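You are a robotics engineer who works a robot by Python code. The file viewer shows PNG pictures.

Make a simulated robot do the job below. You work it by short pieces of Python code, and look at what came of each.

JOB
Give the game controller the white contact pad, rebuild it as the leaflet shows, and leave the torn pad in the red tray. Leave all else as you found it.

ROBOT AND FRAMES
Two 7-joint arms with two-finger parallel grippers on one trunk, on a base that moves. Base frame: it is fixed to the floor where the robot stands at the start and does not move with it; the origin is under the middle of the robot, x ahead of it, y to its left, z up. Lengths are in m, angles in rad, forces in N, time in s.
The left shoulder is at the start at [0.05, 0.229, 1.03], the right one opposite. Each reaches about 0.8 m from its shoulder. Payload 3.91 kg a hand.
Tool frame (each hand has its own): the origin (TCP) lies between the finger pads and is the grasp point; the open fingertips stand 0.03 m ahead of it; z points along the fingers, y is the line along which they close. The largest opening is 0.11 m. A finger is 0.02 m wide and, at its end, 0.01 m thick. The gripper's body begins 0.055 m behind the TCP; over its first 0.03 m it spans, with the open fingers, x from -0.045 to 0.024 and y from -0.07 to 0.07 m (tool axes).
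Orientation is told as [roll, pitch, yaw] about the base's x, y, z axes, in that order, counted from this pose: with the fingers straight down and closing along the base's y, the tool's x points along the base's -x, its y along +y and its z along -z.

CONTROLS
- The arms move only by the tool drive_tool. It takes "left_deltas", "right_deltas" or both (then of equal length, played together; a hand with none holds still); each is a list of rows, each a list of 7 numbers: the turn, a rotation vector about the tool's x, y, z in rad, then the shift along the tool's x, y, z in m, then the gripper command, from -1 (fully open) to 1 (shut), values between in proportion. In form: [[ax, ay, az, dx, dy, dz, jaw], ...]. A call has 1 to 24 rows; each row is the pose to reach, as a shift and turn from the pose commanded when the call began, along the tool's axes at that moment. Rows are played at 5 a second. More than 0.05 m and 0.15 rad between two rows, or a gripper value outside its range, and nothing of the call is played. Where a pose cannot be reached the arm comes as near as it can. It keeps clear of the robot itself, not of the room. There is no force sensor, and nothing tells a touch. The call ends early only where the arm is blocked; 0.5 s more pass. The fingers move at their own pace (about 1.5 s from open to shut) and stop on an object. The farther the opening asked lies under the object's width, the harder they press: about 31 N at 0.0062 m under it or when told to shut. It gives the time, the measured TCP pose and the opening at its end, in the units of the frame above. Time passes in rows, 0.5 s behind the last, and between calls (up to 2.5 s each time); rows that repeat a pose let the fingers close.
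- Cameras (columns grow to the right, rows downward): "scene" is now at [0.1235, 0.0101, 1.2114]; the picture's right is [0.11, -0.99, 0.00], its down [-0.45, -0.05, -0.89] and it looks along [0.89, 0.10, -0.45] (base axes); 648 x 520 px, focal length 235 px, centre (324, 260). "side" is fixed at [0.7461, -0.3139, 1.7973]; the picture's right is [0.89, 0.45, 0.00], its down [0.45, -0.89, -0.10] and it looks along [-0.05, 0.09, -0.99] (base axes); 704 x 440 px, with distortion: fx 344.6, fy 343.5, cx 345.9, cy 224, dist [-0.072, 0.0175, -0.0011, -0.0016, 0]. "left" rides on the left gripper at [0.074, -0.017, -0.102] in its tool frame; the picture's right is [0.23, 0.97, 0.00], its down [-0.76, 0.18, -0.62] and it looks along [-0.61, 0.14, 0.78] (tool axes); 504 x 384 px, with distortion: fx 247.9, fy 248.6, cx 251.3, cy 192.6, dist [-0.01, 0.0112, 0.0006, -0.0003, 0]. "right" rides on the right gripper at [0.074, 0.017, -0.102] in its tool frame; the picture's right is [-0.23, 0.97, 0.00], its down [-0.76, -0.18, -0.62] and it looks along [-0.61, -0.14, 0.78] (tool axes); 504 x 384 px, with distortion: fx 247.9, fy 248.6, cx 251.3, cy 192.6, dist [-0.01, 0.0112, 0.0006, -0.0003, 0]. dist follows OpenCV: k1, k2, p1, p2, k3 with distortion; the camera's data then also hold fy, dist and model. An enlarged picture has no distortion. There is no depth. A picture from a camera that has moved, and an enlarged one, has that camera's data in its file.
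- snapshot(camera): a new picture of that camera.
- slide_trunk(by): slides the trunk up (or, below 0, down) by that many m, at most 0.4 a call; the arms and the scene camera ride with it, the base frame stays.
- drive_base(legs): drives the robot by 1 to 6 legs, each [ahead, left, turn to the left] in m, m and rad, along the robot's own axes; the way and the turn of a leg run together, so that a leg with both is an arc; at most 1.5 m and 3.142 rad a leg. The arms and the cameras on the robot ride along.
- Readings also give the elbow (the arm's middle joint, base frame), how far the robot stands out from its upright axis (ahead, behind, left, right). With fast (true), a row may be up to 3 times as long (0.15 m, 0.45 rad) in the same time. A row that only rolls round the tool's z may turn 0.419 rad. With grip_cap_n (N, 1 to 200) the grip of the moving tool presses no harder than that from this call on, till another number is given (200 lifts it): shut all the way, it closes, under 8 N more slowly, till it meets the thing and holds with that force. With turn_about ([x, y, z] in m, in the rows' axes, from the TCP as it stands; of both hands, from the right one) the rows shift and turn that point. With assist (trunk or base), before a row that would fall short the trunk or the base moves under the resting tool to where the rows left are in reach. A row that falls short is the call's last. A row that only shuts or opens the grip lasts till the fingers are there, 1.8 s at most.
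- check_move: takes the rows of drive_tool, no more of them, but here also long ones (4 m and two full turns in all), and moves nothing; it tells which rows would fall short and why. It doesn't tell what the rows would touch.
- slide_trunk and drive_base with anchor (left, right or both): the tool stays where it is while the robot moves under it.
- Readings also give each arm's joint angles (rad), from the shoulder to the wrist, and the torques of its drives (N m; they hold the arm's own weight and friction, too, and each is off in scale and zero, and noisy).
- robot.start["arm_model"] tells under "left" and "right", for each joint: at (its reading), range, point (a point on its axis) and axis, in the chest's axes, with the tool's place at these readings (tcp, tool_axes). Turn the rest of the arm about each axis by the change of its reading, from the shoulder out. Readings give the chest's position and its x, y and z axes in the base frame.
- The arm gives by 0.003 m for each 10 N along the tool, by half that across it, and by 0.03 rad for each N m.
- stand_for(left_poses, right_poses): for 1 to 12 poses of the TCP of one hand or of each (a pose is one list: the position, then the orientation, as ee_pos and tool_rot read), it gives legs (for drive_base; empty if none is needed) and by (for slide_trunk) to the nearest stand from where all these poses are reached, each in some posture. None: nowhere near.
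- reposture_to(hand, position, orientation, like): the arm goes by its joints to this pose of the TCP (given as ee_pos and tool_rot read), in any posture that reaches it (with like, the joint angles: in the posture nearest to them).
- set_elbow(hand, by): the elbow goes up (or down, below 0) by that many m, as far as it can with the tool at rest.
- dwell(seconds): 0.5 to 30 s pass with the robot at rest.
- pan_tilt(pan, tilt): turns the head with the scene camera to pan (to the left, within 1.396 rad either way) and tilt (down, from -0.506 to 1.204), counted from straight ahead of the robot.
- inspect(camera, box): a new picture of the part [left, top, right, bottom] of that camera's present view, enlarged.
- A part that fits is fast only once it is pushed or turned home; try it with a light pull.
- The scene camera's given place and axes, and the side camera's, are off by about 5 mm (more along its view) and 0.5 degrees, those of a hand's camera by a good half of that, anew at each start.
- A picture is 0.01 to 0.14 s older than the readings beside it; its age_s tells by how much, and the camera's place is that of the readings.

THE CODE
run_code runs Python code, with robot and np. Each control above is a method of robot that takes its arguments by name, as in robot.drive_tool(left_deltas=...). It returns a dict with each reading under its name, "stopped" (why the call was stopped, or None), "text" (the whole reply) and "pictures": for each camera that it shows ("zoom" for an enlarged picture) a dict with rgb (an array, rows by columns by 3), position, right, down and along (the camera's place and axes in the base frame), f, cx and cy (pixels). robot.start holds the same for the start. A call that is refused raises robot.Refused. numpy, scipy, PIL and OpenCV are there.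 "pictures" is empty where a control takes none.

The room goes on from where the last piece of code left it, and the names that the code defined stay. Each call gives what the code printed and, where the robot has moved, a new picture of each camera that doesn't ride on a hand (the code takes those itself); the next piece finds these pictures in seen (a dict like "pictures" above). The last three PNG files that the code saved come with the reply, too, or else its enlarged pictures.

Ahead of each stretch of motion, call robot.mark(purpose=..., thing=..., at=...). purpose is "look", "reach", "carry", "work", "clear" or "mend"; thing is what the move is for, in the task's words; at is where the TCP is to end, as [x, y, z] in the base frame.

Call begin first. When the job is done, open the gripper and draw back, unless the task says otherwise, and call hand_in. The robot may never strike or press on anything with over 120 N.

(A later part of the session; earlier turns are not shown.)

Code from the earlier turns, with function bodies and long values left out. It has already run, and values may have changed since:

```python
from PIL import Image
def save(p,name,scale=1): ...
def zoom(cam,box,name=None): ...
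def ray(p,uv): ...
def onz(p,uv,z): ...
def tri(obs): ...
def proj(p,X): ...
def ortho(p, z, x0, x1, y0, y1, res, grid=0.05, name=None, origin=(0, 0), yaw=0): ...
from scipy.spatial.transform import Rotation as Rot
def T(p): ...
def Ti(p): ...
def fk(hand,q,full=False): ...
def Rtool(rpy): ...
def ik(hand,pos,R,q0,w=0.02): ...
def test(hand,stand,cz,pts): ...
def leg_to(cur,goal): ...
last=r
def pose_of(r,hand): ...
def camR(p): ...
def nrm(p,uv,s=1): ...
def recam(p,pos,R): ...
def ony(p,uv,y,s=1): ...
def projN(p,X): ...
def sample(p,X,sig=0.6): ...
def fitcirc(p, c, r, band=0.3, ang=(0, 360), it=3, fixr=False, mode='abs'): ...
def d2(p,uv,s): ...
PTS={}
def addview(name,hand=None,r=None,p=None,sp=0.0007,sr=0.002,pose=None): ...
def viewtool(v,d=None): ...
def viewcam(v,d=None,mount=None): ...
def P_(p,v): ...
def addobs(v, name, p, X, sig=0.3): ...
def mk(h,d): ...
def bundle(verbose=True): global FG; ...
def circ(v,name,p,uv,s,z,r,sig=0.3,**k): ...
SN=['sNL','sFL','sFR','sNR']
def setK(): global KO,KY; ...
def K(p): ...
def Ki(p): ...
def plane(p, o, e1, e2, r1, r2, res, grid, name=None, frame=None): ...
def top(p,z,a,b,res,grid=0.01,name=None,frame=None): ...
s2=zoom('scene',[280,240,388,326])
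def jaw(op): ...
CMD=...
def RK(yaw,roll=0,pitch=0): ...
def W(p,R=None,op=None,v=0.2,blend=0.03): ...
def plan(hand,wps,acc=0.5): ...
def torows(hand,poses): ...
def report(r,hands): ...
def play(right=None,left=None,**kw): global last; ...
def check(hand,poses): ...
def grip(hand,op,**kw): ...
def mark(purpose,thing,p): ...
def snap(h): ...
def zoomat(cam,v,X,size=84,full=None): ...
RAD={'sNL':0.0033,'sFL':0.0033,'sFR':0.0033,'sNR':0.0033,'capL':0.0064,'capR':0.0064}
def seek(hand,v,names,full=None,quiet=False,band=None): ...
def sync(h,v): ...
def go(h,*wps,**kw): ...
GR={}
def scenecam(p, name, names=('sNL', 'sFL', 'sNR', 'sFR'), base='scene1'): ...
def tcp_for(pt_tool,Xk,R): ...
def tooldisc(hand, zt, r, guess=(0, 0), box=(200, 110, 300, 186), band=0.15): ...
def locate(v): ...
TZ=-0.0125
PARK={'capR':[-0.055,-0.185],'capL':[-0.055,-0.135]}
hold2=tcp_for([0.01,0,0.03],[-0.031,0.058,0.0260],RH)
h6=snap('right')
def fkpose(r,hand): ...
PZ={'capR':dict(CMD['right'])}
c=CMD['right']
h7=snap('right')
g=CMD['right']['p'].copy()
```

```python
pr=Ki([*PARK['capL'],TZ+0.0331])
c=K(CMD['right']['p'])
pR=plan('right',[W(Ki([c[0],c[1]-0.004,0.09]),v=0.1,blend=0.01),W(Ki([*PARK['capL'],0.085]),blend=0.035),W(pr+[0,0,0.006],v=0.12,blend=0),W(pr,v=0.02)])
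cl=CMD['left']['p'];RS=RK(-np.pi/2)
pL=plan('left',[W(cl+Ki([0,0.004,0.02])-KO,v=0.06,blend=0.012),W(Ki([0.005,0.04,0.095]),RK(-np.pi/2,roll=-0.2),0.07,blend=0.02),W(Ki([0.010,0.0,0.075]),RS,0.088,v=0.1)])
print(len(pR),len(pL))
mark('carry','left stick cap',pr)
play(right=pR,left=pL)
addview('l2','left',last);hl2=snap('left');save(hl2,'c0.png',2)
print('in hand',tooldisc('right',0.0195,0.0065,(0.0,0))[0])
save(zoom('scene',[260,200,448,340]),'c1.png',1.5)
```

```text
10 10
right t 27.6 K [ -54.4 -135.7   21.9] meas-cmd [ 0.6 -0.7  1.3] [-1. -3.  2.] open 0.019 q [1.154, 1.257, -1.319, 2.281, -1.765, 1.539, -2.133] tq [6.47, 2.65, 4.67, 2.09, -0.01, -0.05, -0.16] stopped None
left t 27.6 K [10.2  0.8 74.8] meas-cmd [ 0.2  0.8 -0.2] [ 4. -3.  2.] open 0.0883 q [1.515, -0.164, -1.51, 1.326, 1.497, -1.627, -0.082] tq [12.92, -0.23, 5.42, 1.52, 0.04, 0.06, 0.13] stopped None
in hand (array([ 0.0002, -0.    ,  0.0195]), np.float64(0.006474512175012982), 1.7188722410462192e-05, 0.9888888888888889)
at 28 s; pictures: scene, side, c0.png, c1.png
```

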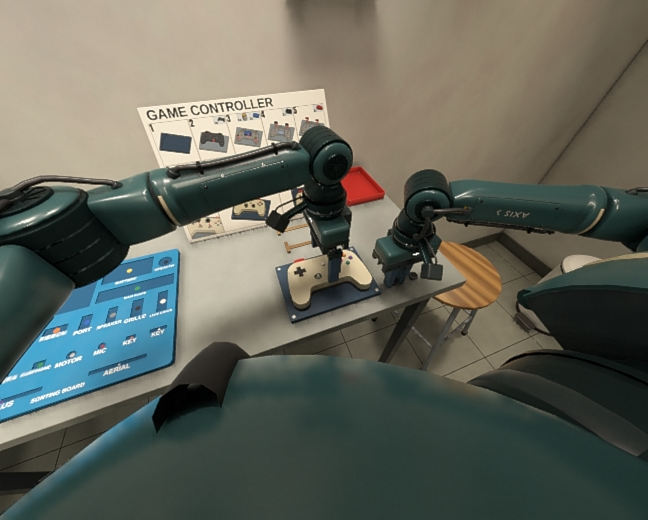

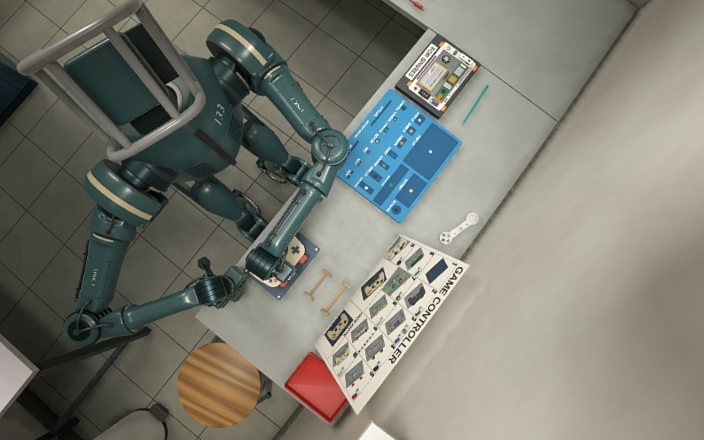

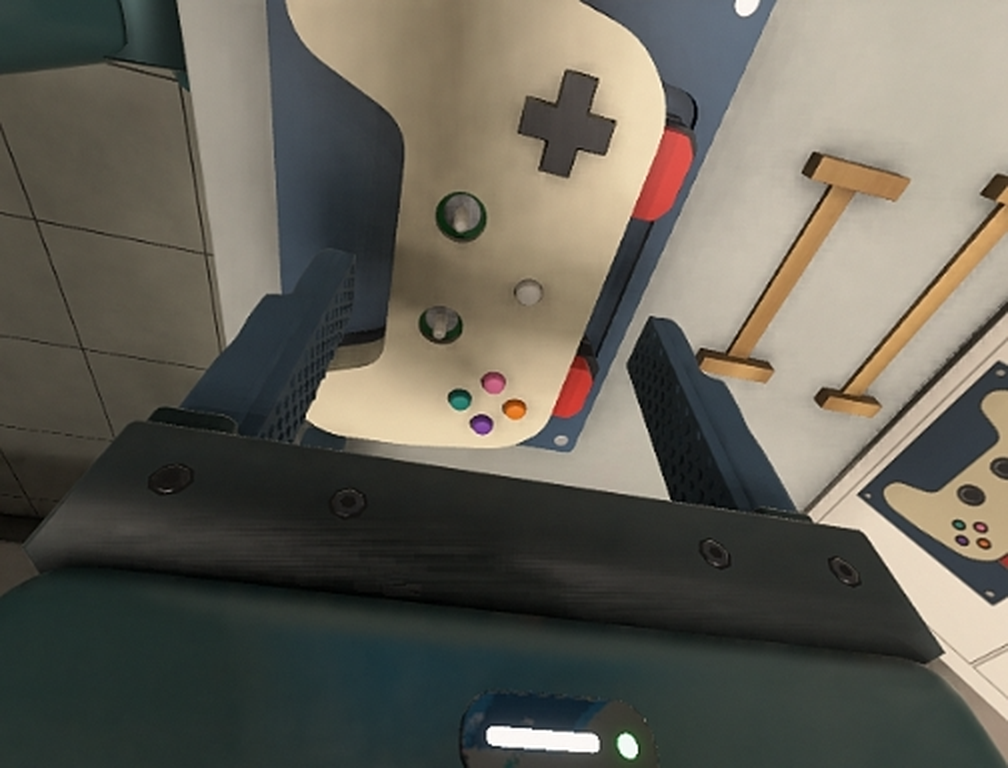

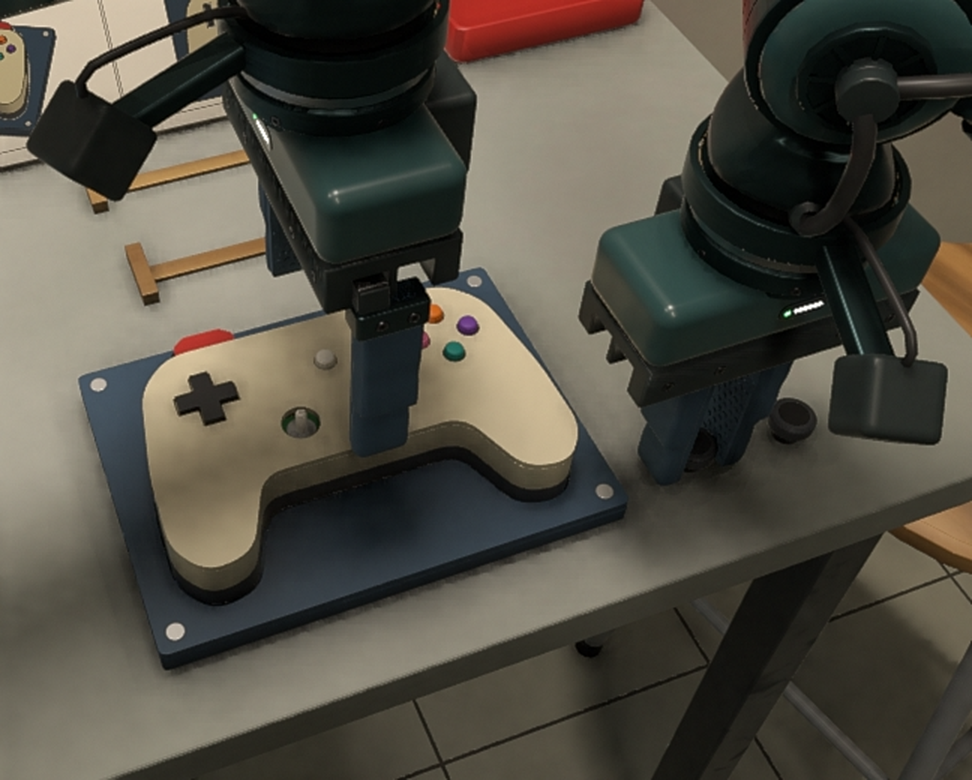

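```python
addview('r8','right',last);h8=snap('right');seek('right','r8',['sNR'],h8,band=0.5);locate('r8')
PTS['hL']=Ki([-0.006,0.02,0.026]);PTS['hR']=Ki([-0.006,-0.02,0.026]);RAD['hL']=RAD['hR']=0.008
seek('left','l2',['sFR','sFL','hL','hR'],hl2)
sa=zoom('scene',[272,232,388,325]);qa=scenecam(sa,'sc_b')
for n in SN:
    c,rr,med,inl=fitcirc(qa,PTS[n],0.0033);addobs('sc_b',n,qa,c,0.3)
c,rr,med,inl=fitcirc(qa,PTS['hL'],0.008,band=0.15);print(K(c)*1000,rr,inl);addobs('sc_b','hL',qa,c,0.5)
seek('right','r8',['hR'],h8)
save(zoom('left',[190,70,330,177]),'c0.png',2)
save(zoom('left',[200,140,330,239]),'c1.png',2)
```

```text
r8 sNR [0.59 0.66 0.  ] 3.44 1.0
r8 tool K [ -54.82 -136.24   21.59] vs cmd [ 0.18 -1.24  0.99] rot [-0.8 -2.9  2. ] maxres 0.1
l2 sFR [-1.34  1.6   0.  ] 3.36 0.94
sFL out
l2 hL [-0.99  0.6   0.  ] 7.97 0.87
l2 hR [-1.31  0.75  0.  ] 7.95 0.92
[-6.0954 20.2023 26.    ] 0.007922778490232135 0.9222222222222223
r8 hR [-0.73  0.34  0.  ] 7.96 0.76
at 28 s; pictures: c0.png, c1.png
```

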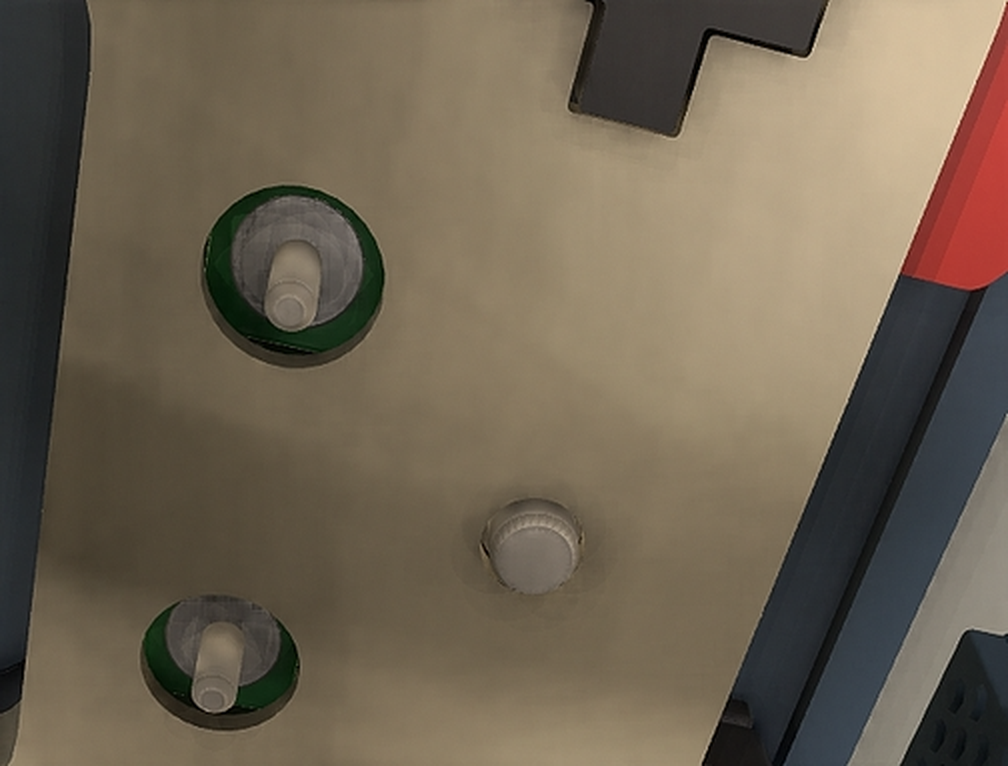

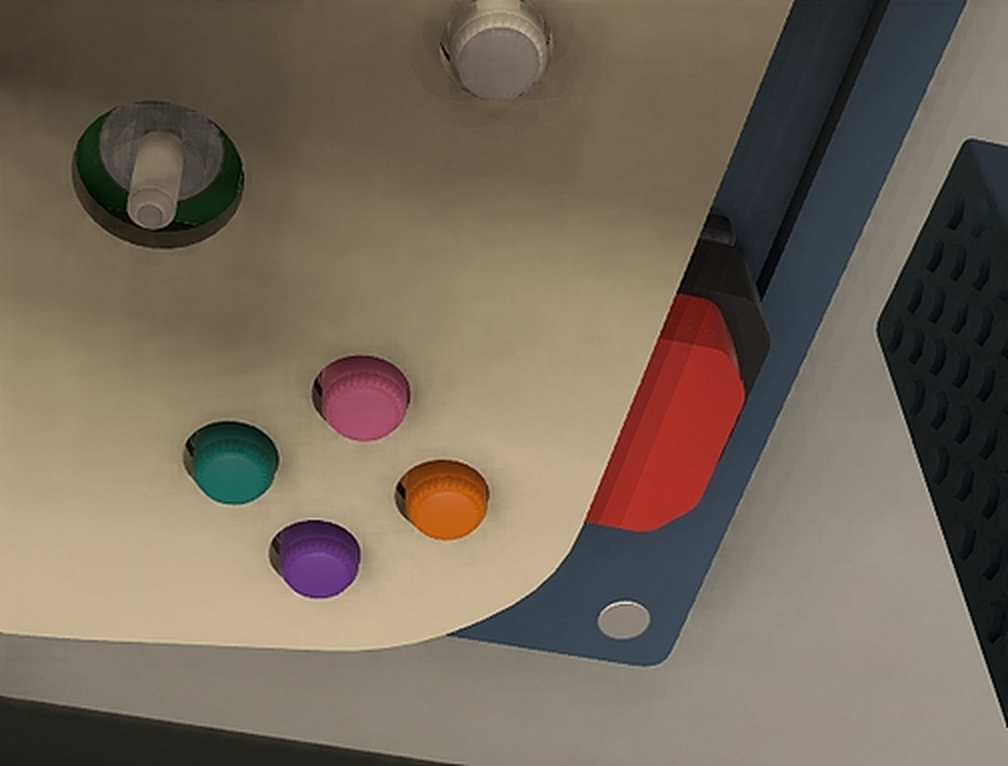

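```python
bundle();setK()
for n in PTS:print(n,np.round(K(PTS[n])*1000,2))
sync('left','l2');CMD['left']['R']=viewtool('l2')[1]
PZ['capL']=dict(CMD['right'])
c=CMD['right'];mark('clear','left stick cap',Ki([-0.02,-0.16,0.09]))
grip('right',0.028)
hc=(K(PTS['hL'])+K(PTS['hR']))/2;gs=Ki([hc[0]+0.016,hc[1],0.0428])
mark('reach','top shell',gs)
RS=RK(-np.pi/2)
play(right=plan('right',[W(c['p']+[0,0,0.022],v=0.08,blend=0.005),W(Ki([-0.03,-0.16,0.085]))]),left=plan('left',[W(gs+[0,0,0.02],RS,v=0.08,blend=0.004),W(gs,op=0.080,v=0.05)]))
addview('l3','left',last);hl3=snap('left');seek('left','l3',['sFR','hL','hR'],hl3);locate('l3');save(hl3,'c0.png',2)
save(zoom('scene',[268,222,388,318]),'c1.png',1.5)
```

```text
mount R [-0.8881  1.1537 -2.7502 -3.2438  2.5756 -0.5797] L [ 2.6069 -0.5511 -1.3586 -2.9451 -2.2814  2.6654] FG [ 9.7922 30.0709  0.6514]
side [ 0.05 -2.16 -0.23 -3.94 -1.49  2.2 ]
scene1 [-2.27 -0.03 -1.73  0.5   2.47 -3.05]
r0 [ 0.6  -0.19 -0.79  0.52  0.14 -0.18]
r1 [-0.   -0.25  0.61 -0.39 -0.18 -0.78]
r2 [-0.59  0.64 -0.77 -1.13  0.63  0.46]
r4 [-0.23  0.11 -0.45 -0.26  0.41  0.56]
l0 [-0.   -0.23  0.1  -0.45  0.04  0.08]
l1 [ 0.43  0.03  0.16  0.06 -0.3  -0.11]
r5 [-0.84  0.59  0.52  0.48  0.39  0.63]
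r6 [ 0.79 -0.15  0.39  0.27 -0.15 -0.57]
r7 [ 0.22 -0.02 -0.04  1.09 -0.68 -0.29]
l2 [ 0.33 -0.16  0.57 -0.8  -0.61  0.39]
r8 [-0.68 -0.28 -0.3   0.13  0.05 -0.39]
sc_b [-2.25 -0.15 -1.8   0.82  2.47 -3.02]
bad []
fing [-0.2  0.3  0.2  0.2  0.3  0.2  0.3 -0.5 -0.2  0.   0.2 -0.  -0.7  0.6  0.3 -0.6  0.   0.3  0.2 -0.1 -0.4 -0.1  0.3  0. ]
sNL [-62.87  90.08   0.  ]
sFL [62.87 89.88 -0.06]
sFR [ 62.94 -90.04  -0.04]
sNR [-62.94 -89.92   0.1 ]
capL [-5.94 20.11 41.  ]
capR [ -5.99 -19.94  41.09]
hL [-6.57 20.35 26.76]
hR [ -6.81 -19.78  26.4 ]
sync [0.57 0.7  0.39] [ 2.8 -3.3  2. ]
right t 28.2 K [ -54.4 -135.8   22.2] meas-cmd [ 0.5 -0.6  1.5] [-1. -3.  2.] open 0.0279 q [1.154, 1.257, -1.319, 2.281, -1.765, 1.541, -2.133] tq [6.73, 2.75, 4.19, 1.78, -0.08, -0.15, -0.2] stopped None
right t 29.8 K [ -27.9 -160.5   86.6] meas-cmd [ 2.1 -0.5  1.6] [-1. -4.  2.] open 0.0279 q [1.295, 1.269, -1.234, 2.183, -1.597, 1.677, -2.244] tq [6.23, 2.55, 4.84, 0.85, -0.21, -0.19, -0.14] stopped None
left t 29.8 K [ 9.7 -0.9 43.6] meas-cmd [ 0.4 -1.2  0.8] [-5.  8. -3.] open 0.0796 q [1.454, -0.162, -1.552, 1.321, 1.454, -1.576, -0.089] tq [13.43, -0.65, 5.61, 1.74, 0.16, 0.0, 0.05] stopped None
l3 sFR [ 0.62 -0.91  0.  ] 3.28 0.62
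l3 hL [ 0.95 -0.5   0.  ] 7.98 0.83
l3 hR [ 0.74 -0.67  0.  ] 8.0 0.88
l3 tool K [ 8.82 -0.49 43.24] vs cmd [-0.48 -0.77  0.44] rot [-5.   7.1  0.9] maxres 0.7
at 30 s; pictures: scene, side, c0.png, c1.png
```

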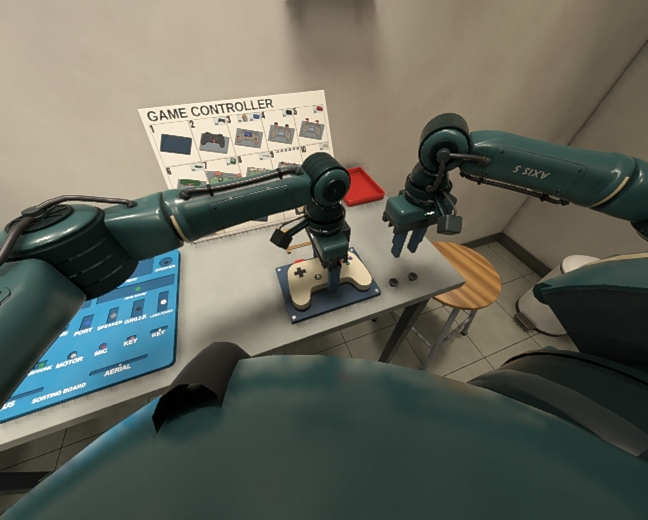

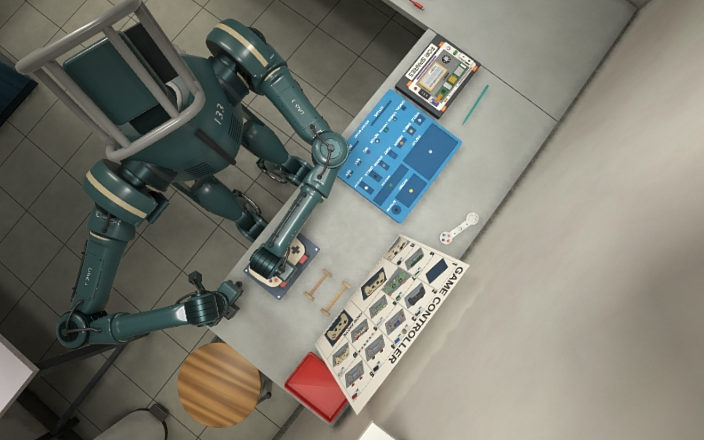

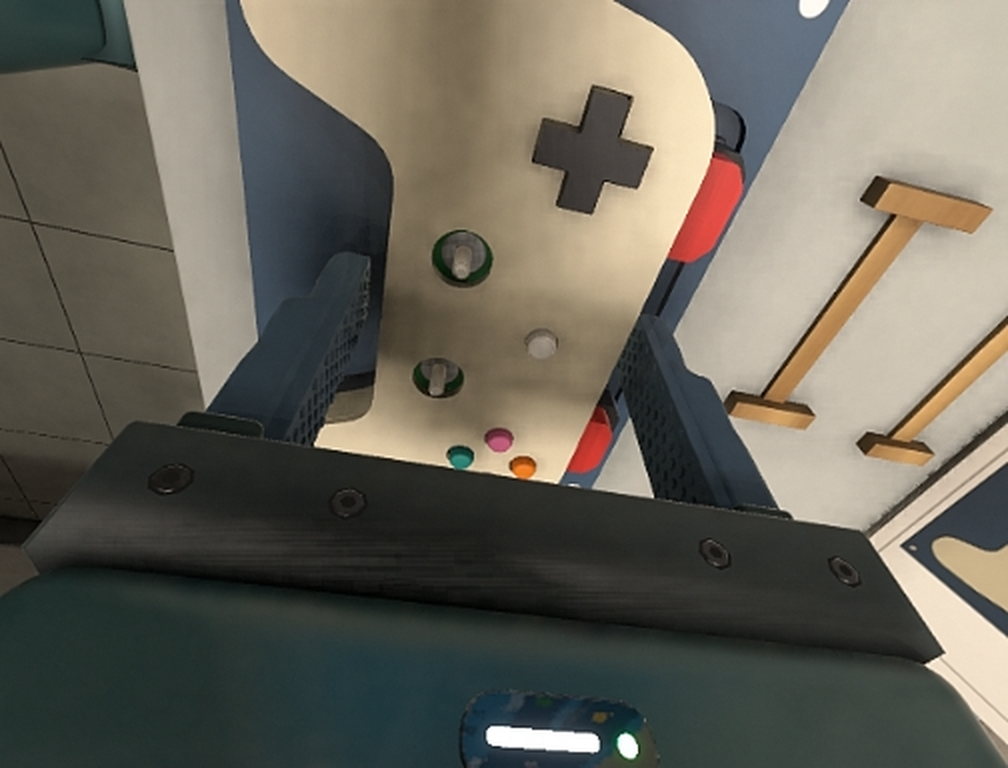

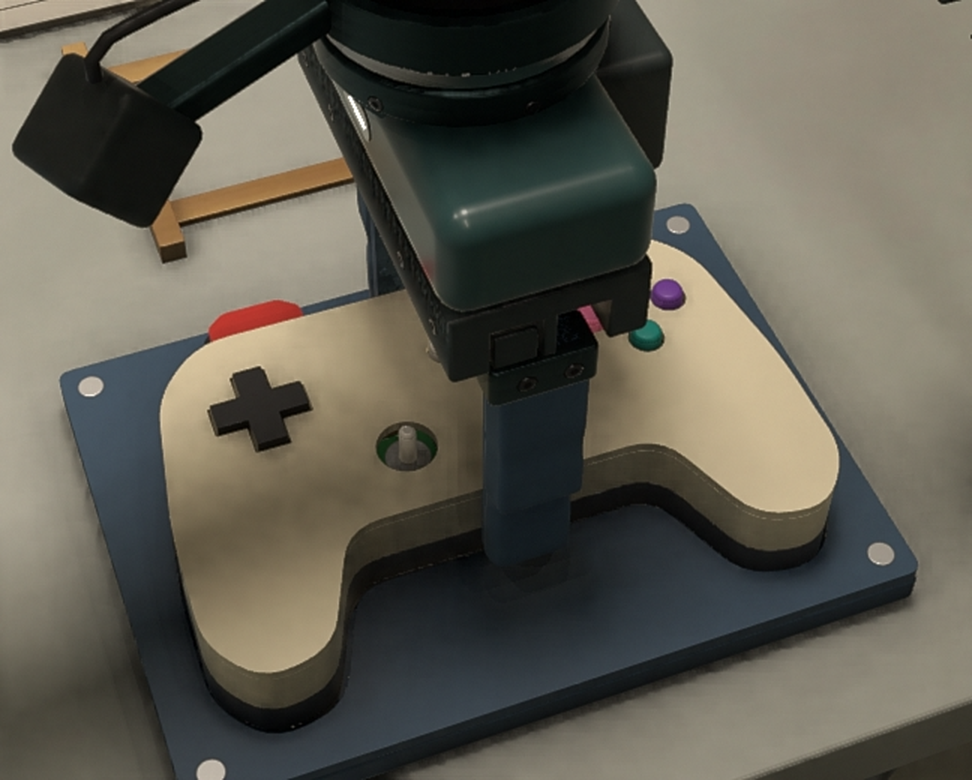

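```python
CMD['left']['R']=Rot.from_rotvec([-0.0028,0.0033,-0.002]).as_matrix()@CMD['left']['R']
CMD['right']['R']=Rot.from_rotvec([-0.0025,-0.002,0.0015]).as_matrix()@CMD['right']['R']
c=CMD['left'];play(left=[(c['p'],RS,0.074),(c['p'],RS,0.0)]+[(c['p'],RS,0.0)]*3,grip_cap_n=28)
addview('l4','left',last);hl4=snap('left');seek('left','l4',['hL','hR'],hl4);locate('l4')
GR['shell']=dict(cmd=dict(CMD['left']),view='l4')
sh_in=zoom('left',[190,30,370,250]);
g=CMD['left']['p'].copy();mark('work','top shell',g+[0,0,0.005])
go('left',W(g+[0,0,0.005],v=0.012))
save(zoom('right',[300,60,504,215]),'c0.png',2)
sa=zoom('scene',[272,232,388,325]);save(sa,'c1.png',1.8)
```

```text
left t 31.1 K [ 9.9 -1.1 43.5] meas-cmd [ 0.6 -1.4  0.7] [ 3.  1. -1.] open 0.0692 q [1.456, -0.168, -1.553, 1.314, 1.452, -1.581, -0.087] tq [13.22, -1.27, 5.55, 1.61, 0.19, -0.05, 0.11] stopped None
l4 hL [ 0.58 -0.52  0.  ] 7.98 0.83
l4 hR [ 0.63 -0.65  0.  ] 8.0 0.92
l4 tool K [ 9.33 -0.8  43.15] vs cmd [ 0.02 -1.08  0.35] rot [ 3.5  1.4 -1.4] maxres 0.2
left t 31.9 K [ 9.8 -0.4 46.2] meas-cmd [ 0.5 -0.7 -1.6] [ 3.  1. -1.] open 0.0692 q [1.459, -0.168, -1.55, 1.316, 1.456, -1.585, -0.086] tq [14.81, -0.79, 6.71, 1.63, 0.23, -0.13, 0.06] stopped None
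at 32 s; pictures: scene, side, c0.png, c1.png
```

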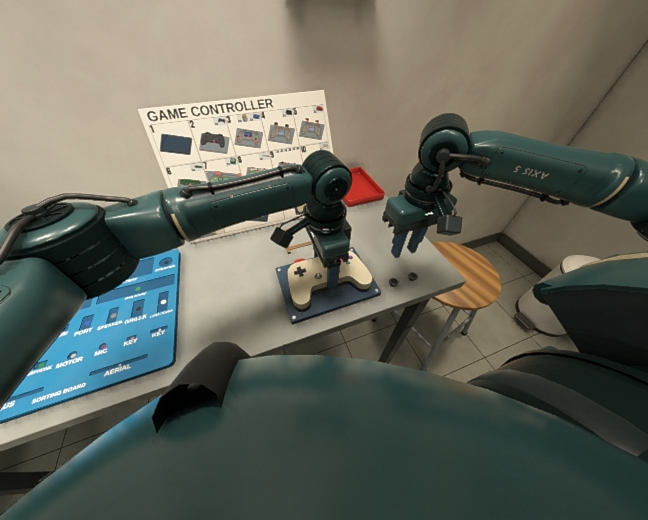

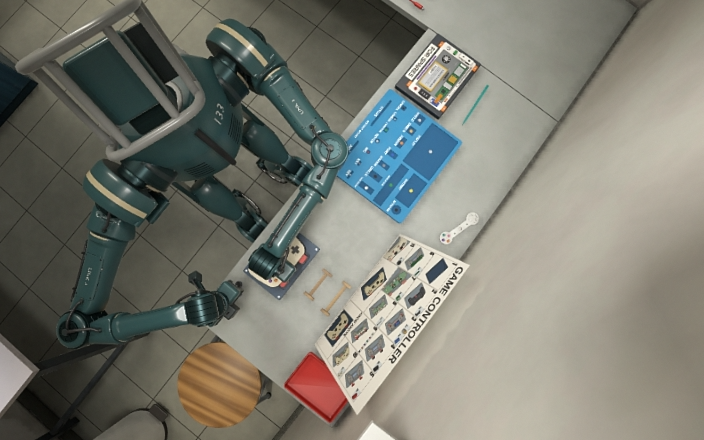

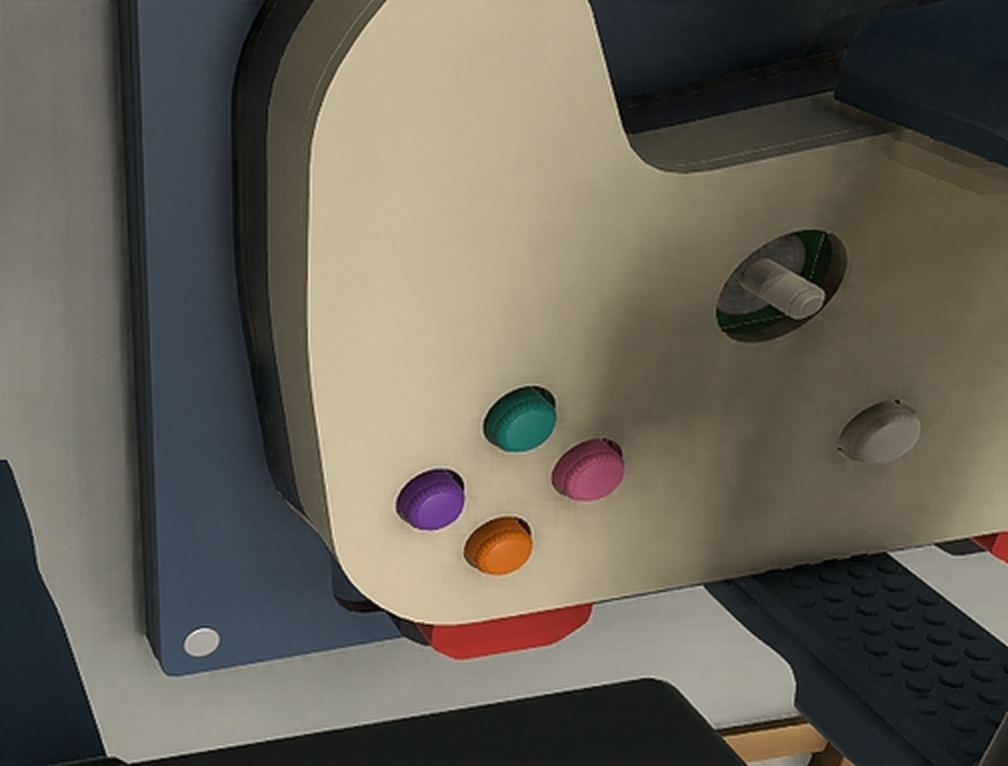

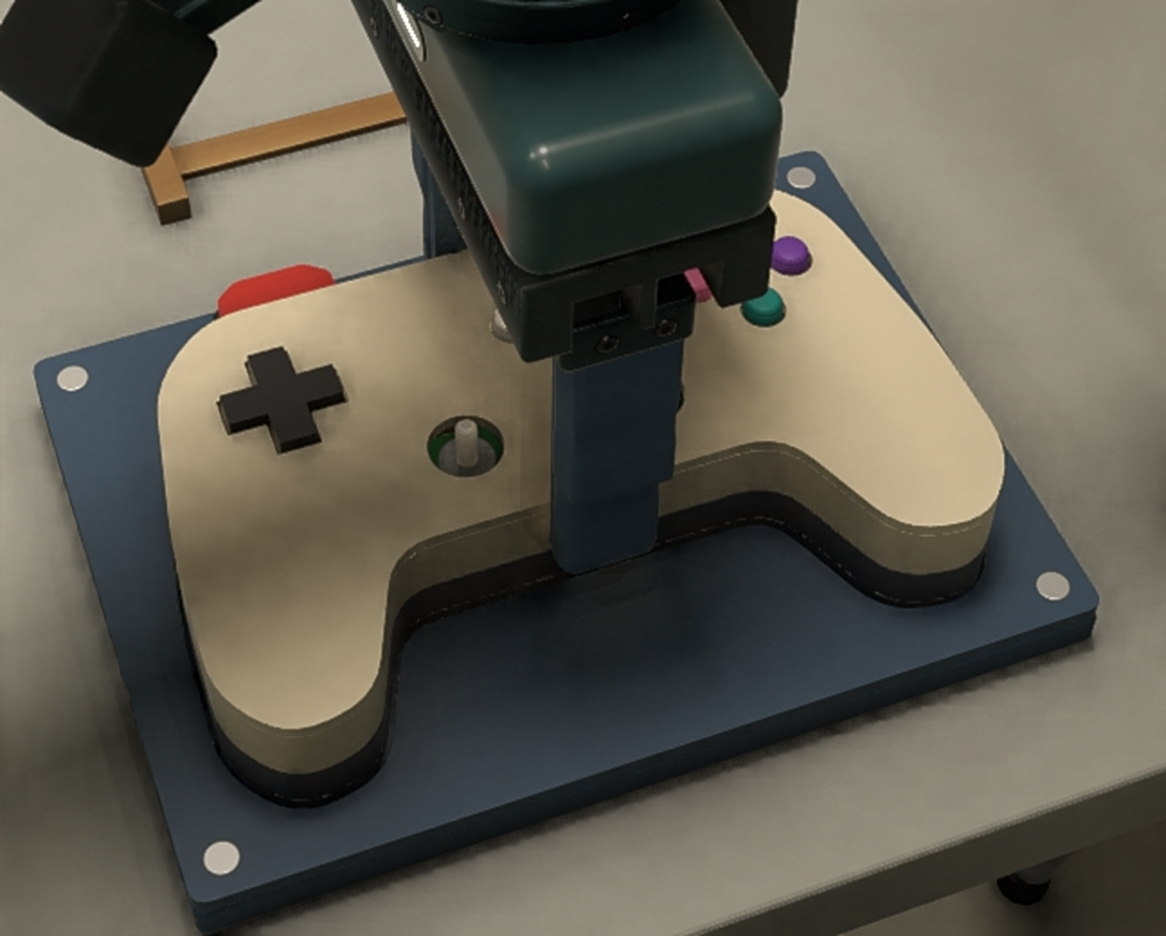

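```python
qa=scenecam(sa,'sc_c')
A=plane(P_(s2,'scene1'),[-0.025,0,0],[0,1,0],[0,0,1],(0.05,-0.05),(-0.01,0.035),0.0001,0.005)
B=plane(qa,[-0.025,0,0],[0,1,0],[0,0,1],(0.05,-0.05),(-0.01,0.035),0.0001,0.005)
Image.fromarray(np.clip(np.vstack([A,B]).astype(float)*1.6,0,255).astype(np.uint8)).save('c0.png')
addview('l5','left',last);hl5=snap('left');seek('left','l5',['sFL'],hl5);save(hl5,'c1.png',2)
print(K(fkpose(last,'left')[0])*1000)
```

```text
sFL out
[ 8.8673 -1.4565 44.9203]
at 32 s; pictures: c0.png, c1.png
```

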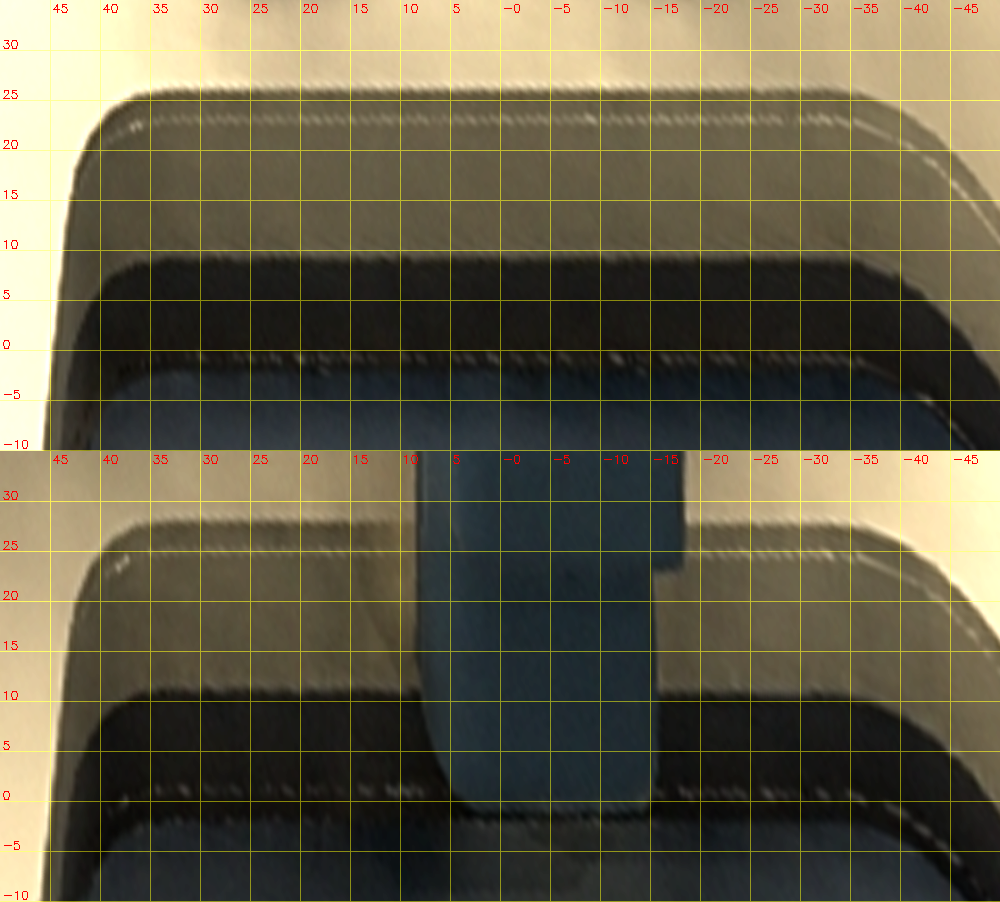

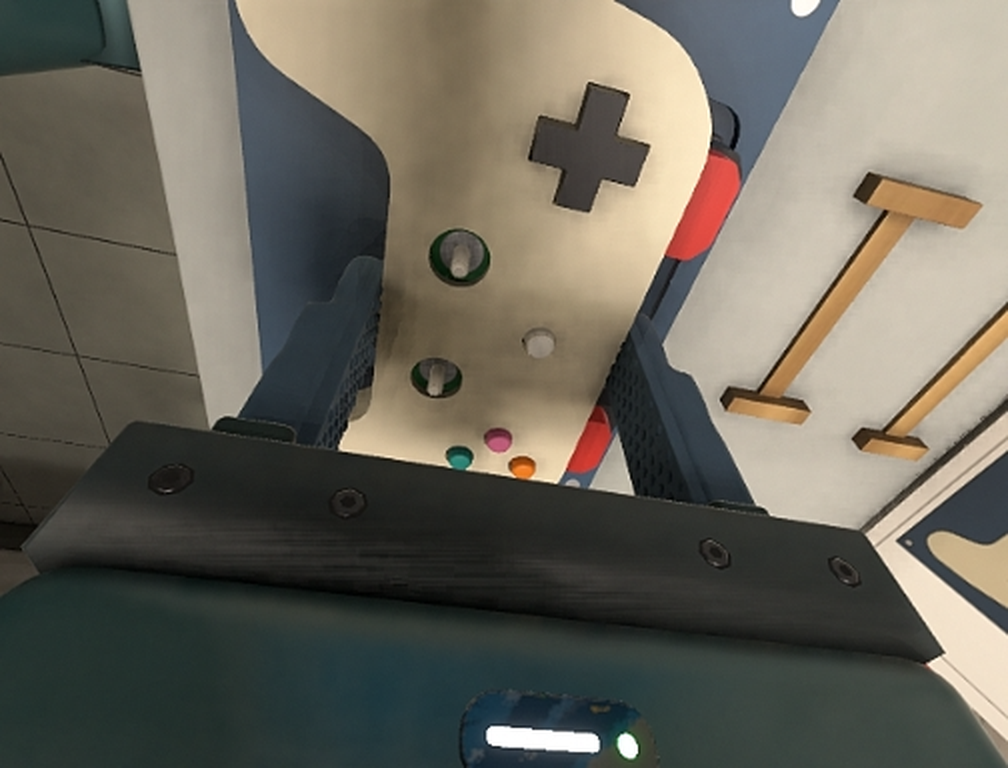

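```python
RT=RK(0,roll=np.radians(50))
holdT=tcp_for([0,-0.0105,0.03],[0.0575,-0.039,0.0197],RT)
pR=plan('right',[W(holdT+Ki([0,-0.04,0.035])-KO,RT,0.0,blend=0.02),W(holdT+Ki([0.001,-0.003,0.010])-KO,v=0.1)]);check('right',pR)
pL=plan('left',[W(GR['shell']['cmd']['p']-[0,0,0.0005],v=0.012)])
mark('reach','bottom shell (hold it down by its trigger)',holdT)
play(right=pR,left=pL)
addview('r9','right',last);h9=snap('right');save(h9,'c0.png',2)
seek('right','r9',['sFR','hR'],h9);locate('r9')
save(zoom('left',[250,150,360,234]),'c1.png',2)
save(zoom('side',[240,218,325,303]),'c2.png',1.5)
```

```text
every row is in reach
right t 34.4 K [ 57.1 -58.5  54.8] meas-cmd [-1.4 -0.2 -2.2] [-3. -1. -1.] open 0.0 q [1.033, 1.101, -1.164, 1.754, -1.033, 1.093, -2.749] tq [8.58, 3.57, 5.34, 2.86, 0.5, -0.48, -0.16] stopped None
left t 34.4 K [10.1 -0.7 43.1] meas-cmd [ 0.8 -1.   0.8] [ 3.  1. -1.] open 0.0692 q [1.454, -0.168, -1.552, 1.312, 1.452, -1.583, -0.089] tq [12.36, -0.86, 5.11, 1.58, 0.09, 0.09, 0.09] stopped None
r9 sFR [-1.32  0.55  0.  ] 3.48 1.0
r9 hR [-0.78 -0.74  0.  ] 7.89 0.9
r9 tool K [ 57.68 -59.42  56.33] vs cmd [-0.82 -1.19 -0.7 ] rot [-2.6 -0.2 -2.5] maxres 0.3
at 34 s; pictures: scene, side, c0.png, c1.png, c2.png
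```

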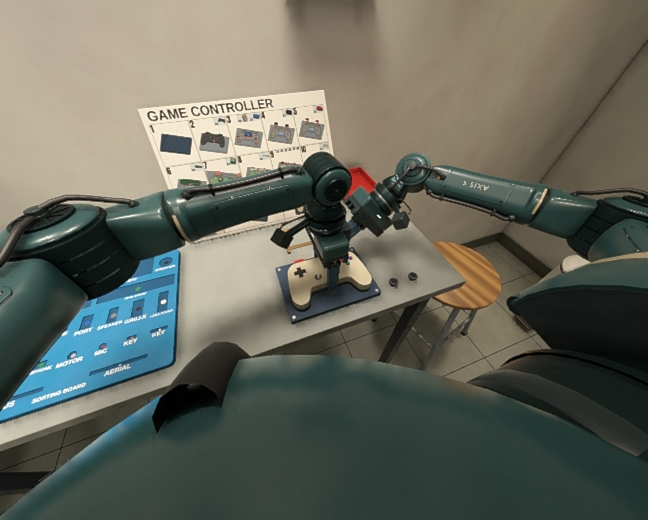

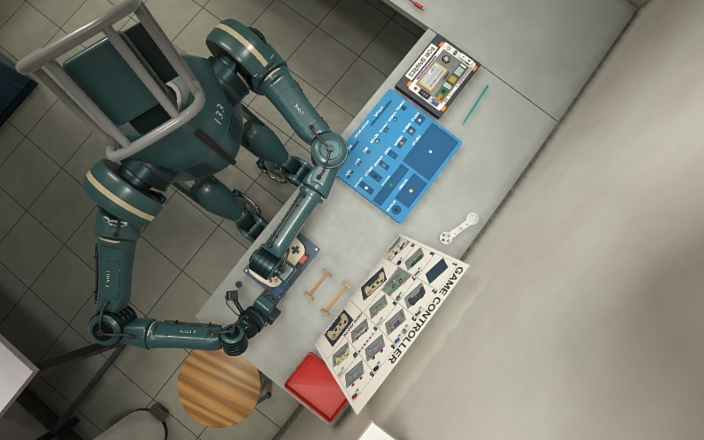

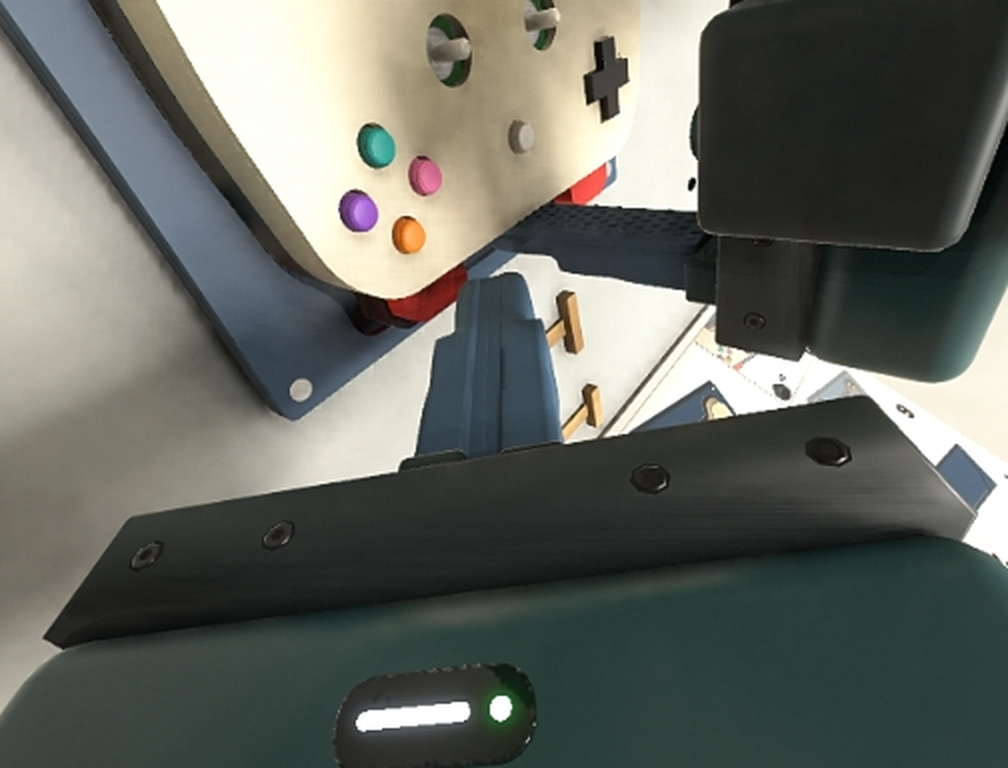

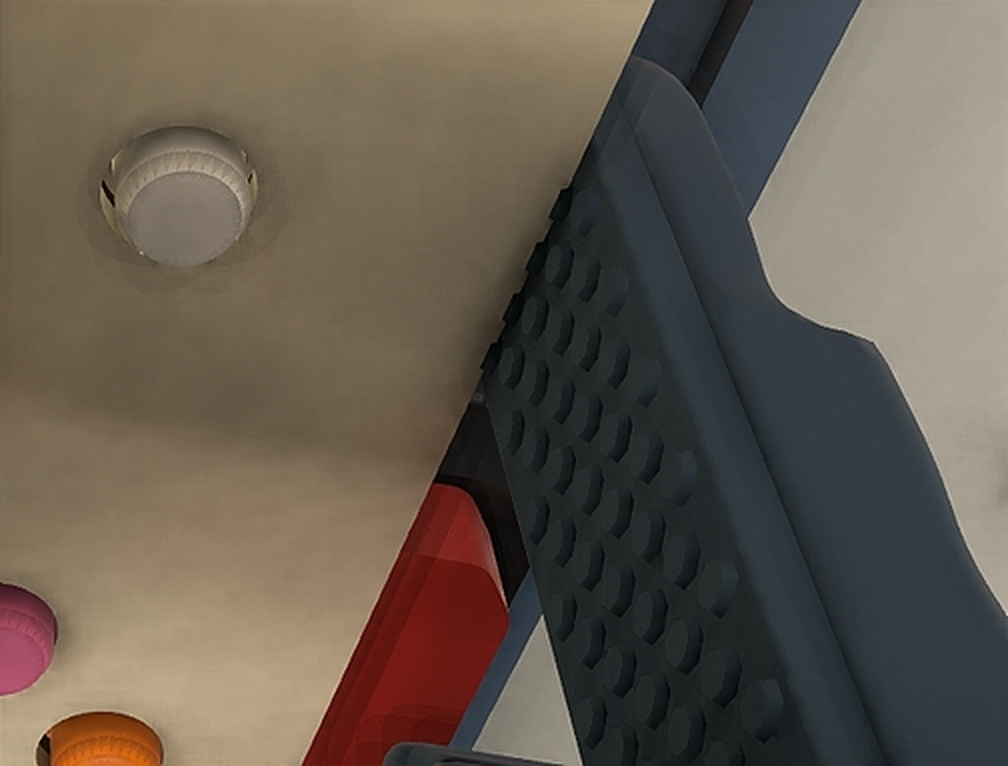

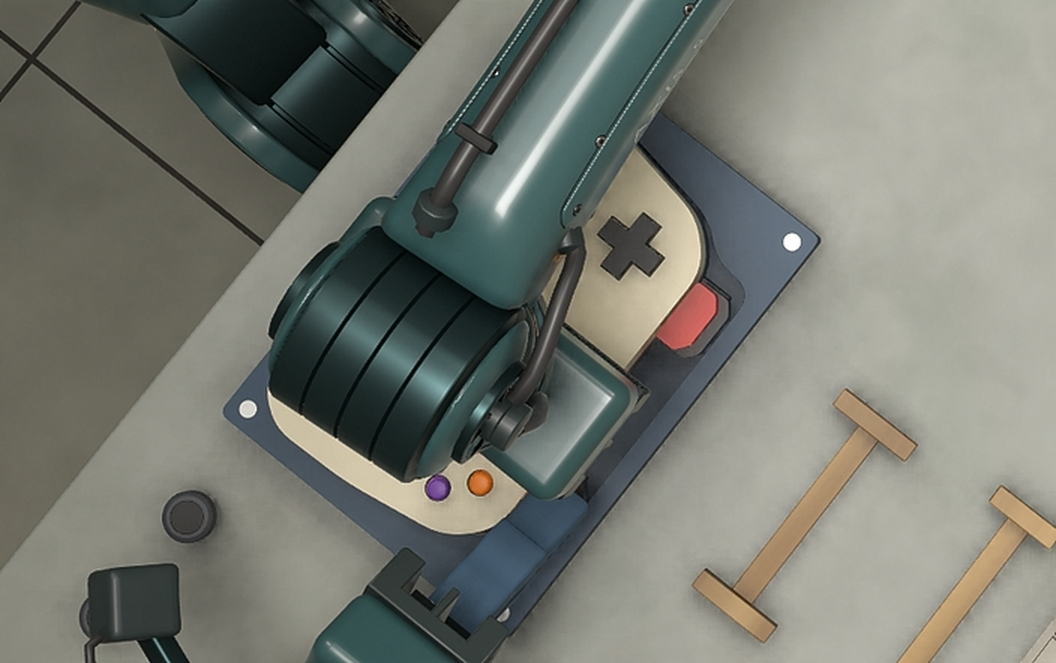

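```python
sync('right','r9')
holdT=tcp_for([0,-0.0105,0.03],[0.0577,-0.040,0.0197-0.0055],RT)
mark('work','bottom shell (hold it down by its trigger)',holdT)
go('right',W(holdT,v=0.03))
save(zoom('right',[150,80,300,194]),'c0.png',2)
g=GR['shell']['cmd']['p'];mark('work','top shell',g+[0,0,0.010])
go('left',W(g+[0,0,0.010],v=0.012));report(last,['right'])
save(zoom('right',[100,0,330,175]),'c1.png',2)
sa=zoom('scene',[272,232,388,325]);save(sa,'c2.png',1.8)
```

```text
sync [-0.82 -1.19 -0.7 ] [-2.6 -0.2 -2.5]
right t 35.3 K [ 57.8 -57.6  46.4] meas-cmd [ 0.1 -1.4  4.9] [ 2. -4.  0.] open 0.0 q [1.011, 1.091, -1.166, 1.742, -1.037, 1.079, -2.772] tq [5.64, 1.99, 2.78, 1.28, -0.67, -0.47, -0.27] stopped None
left t 36.5 K [ 8.5 -0.5 53.9] meas-cmd [-0.8 -0.8  1.1] [ 3.  1. -1.] open 0.0692 q [1.468, -0.168, -1.538, 1.318, 1.461, -1.599, -0.086] tq [14.0, -0.82, 5.85, 1.8, 0.17, -0.06, 0.05] stopped None
right t 36.5 K [ 58.1 -55.9  46.8] meas-cmd [0.4 0.3 5.3] [ 2. -4.  1.] open 0.0 q [1.011, 1.089, -1.166, 1.74, -1.033, 1.079, -2.773] tq [5.68, 3.25, 2.39, 0.89, -0.83, -0.3, -0.23] stopped None
at 37 s; pictures: scene, side, c0.png, c1.png, c2.png
```

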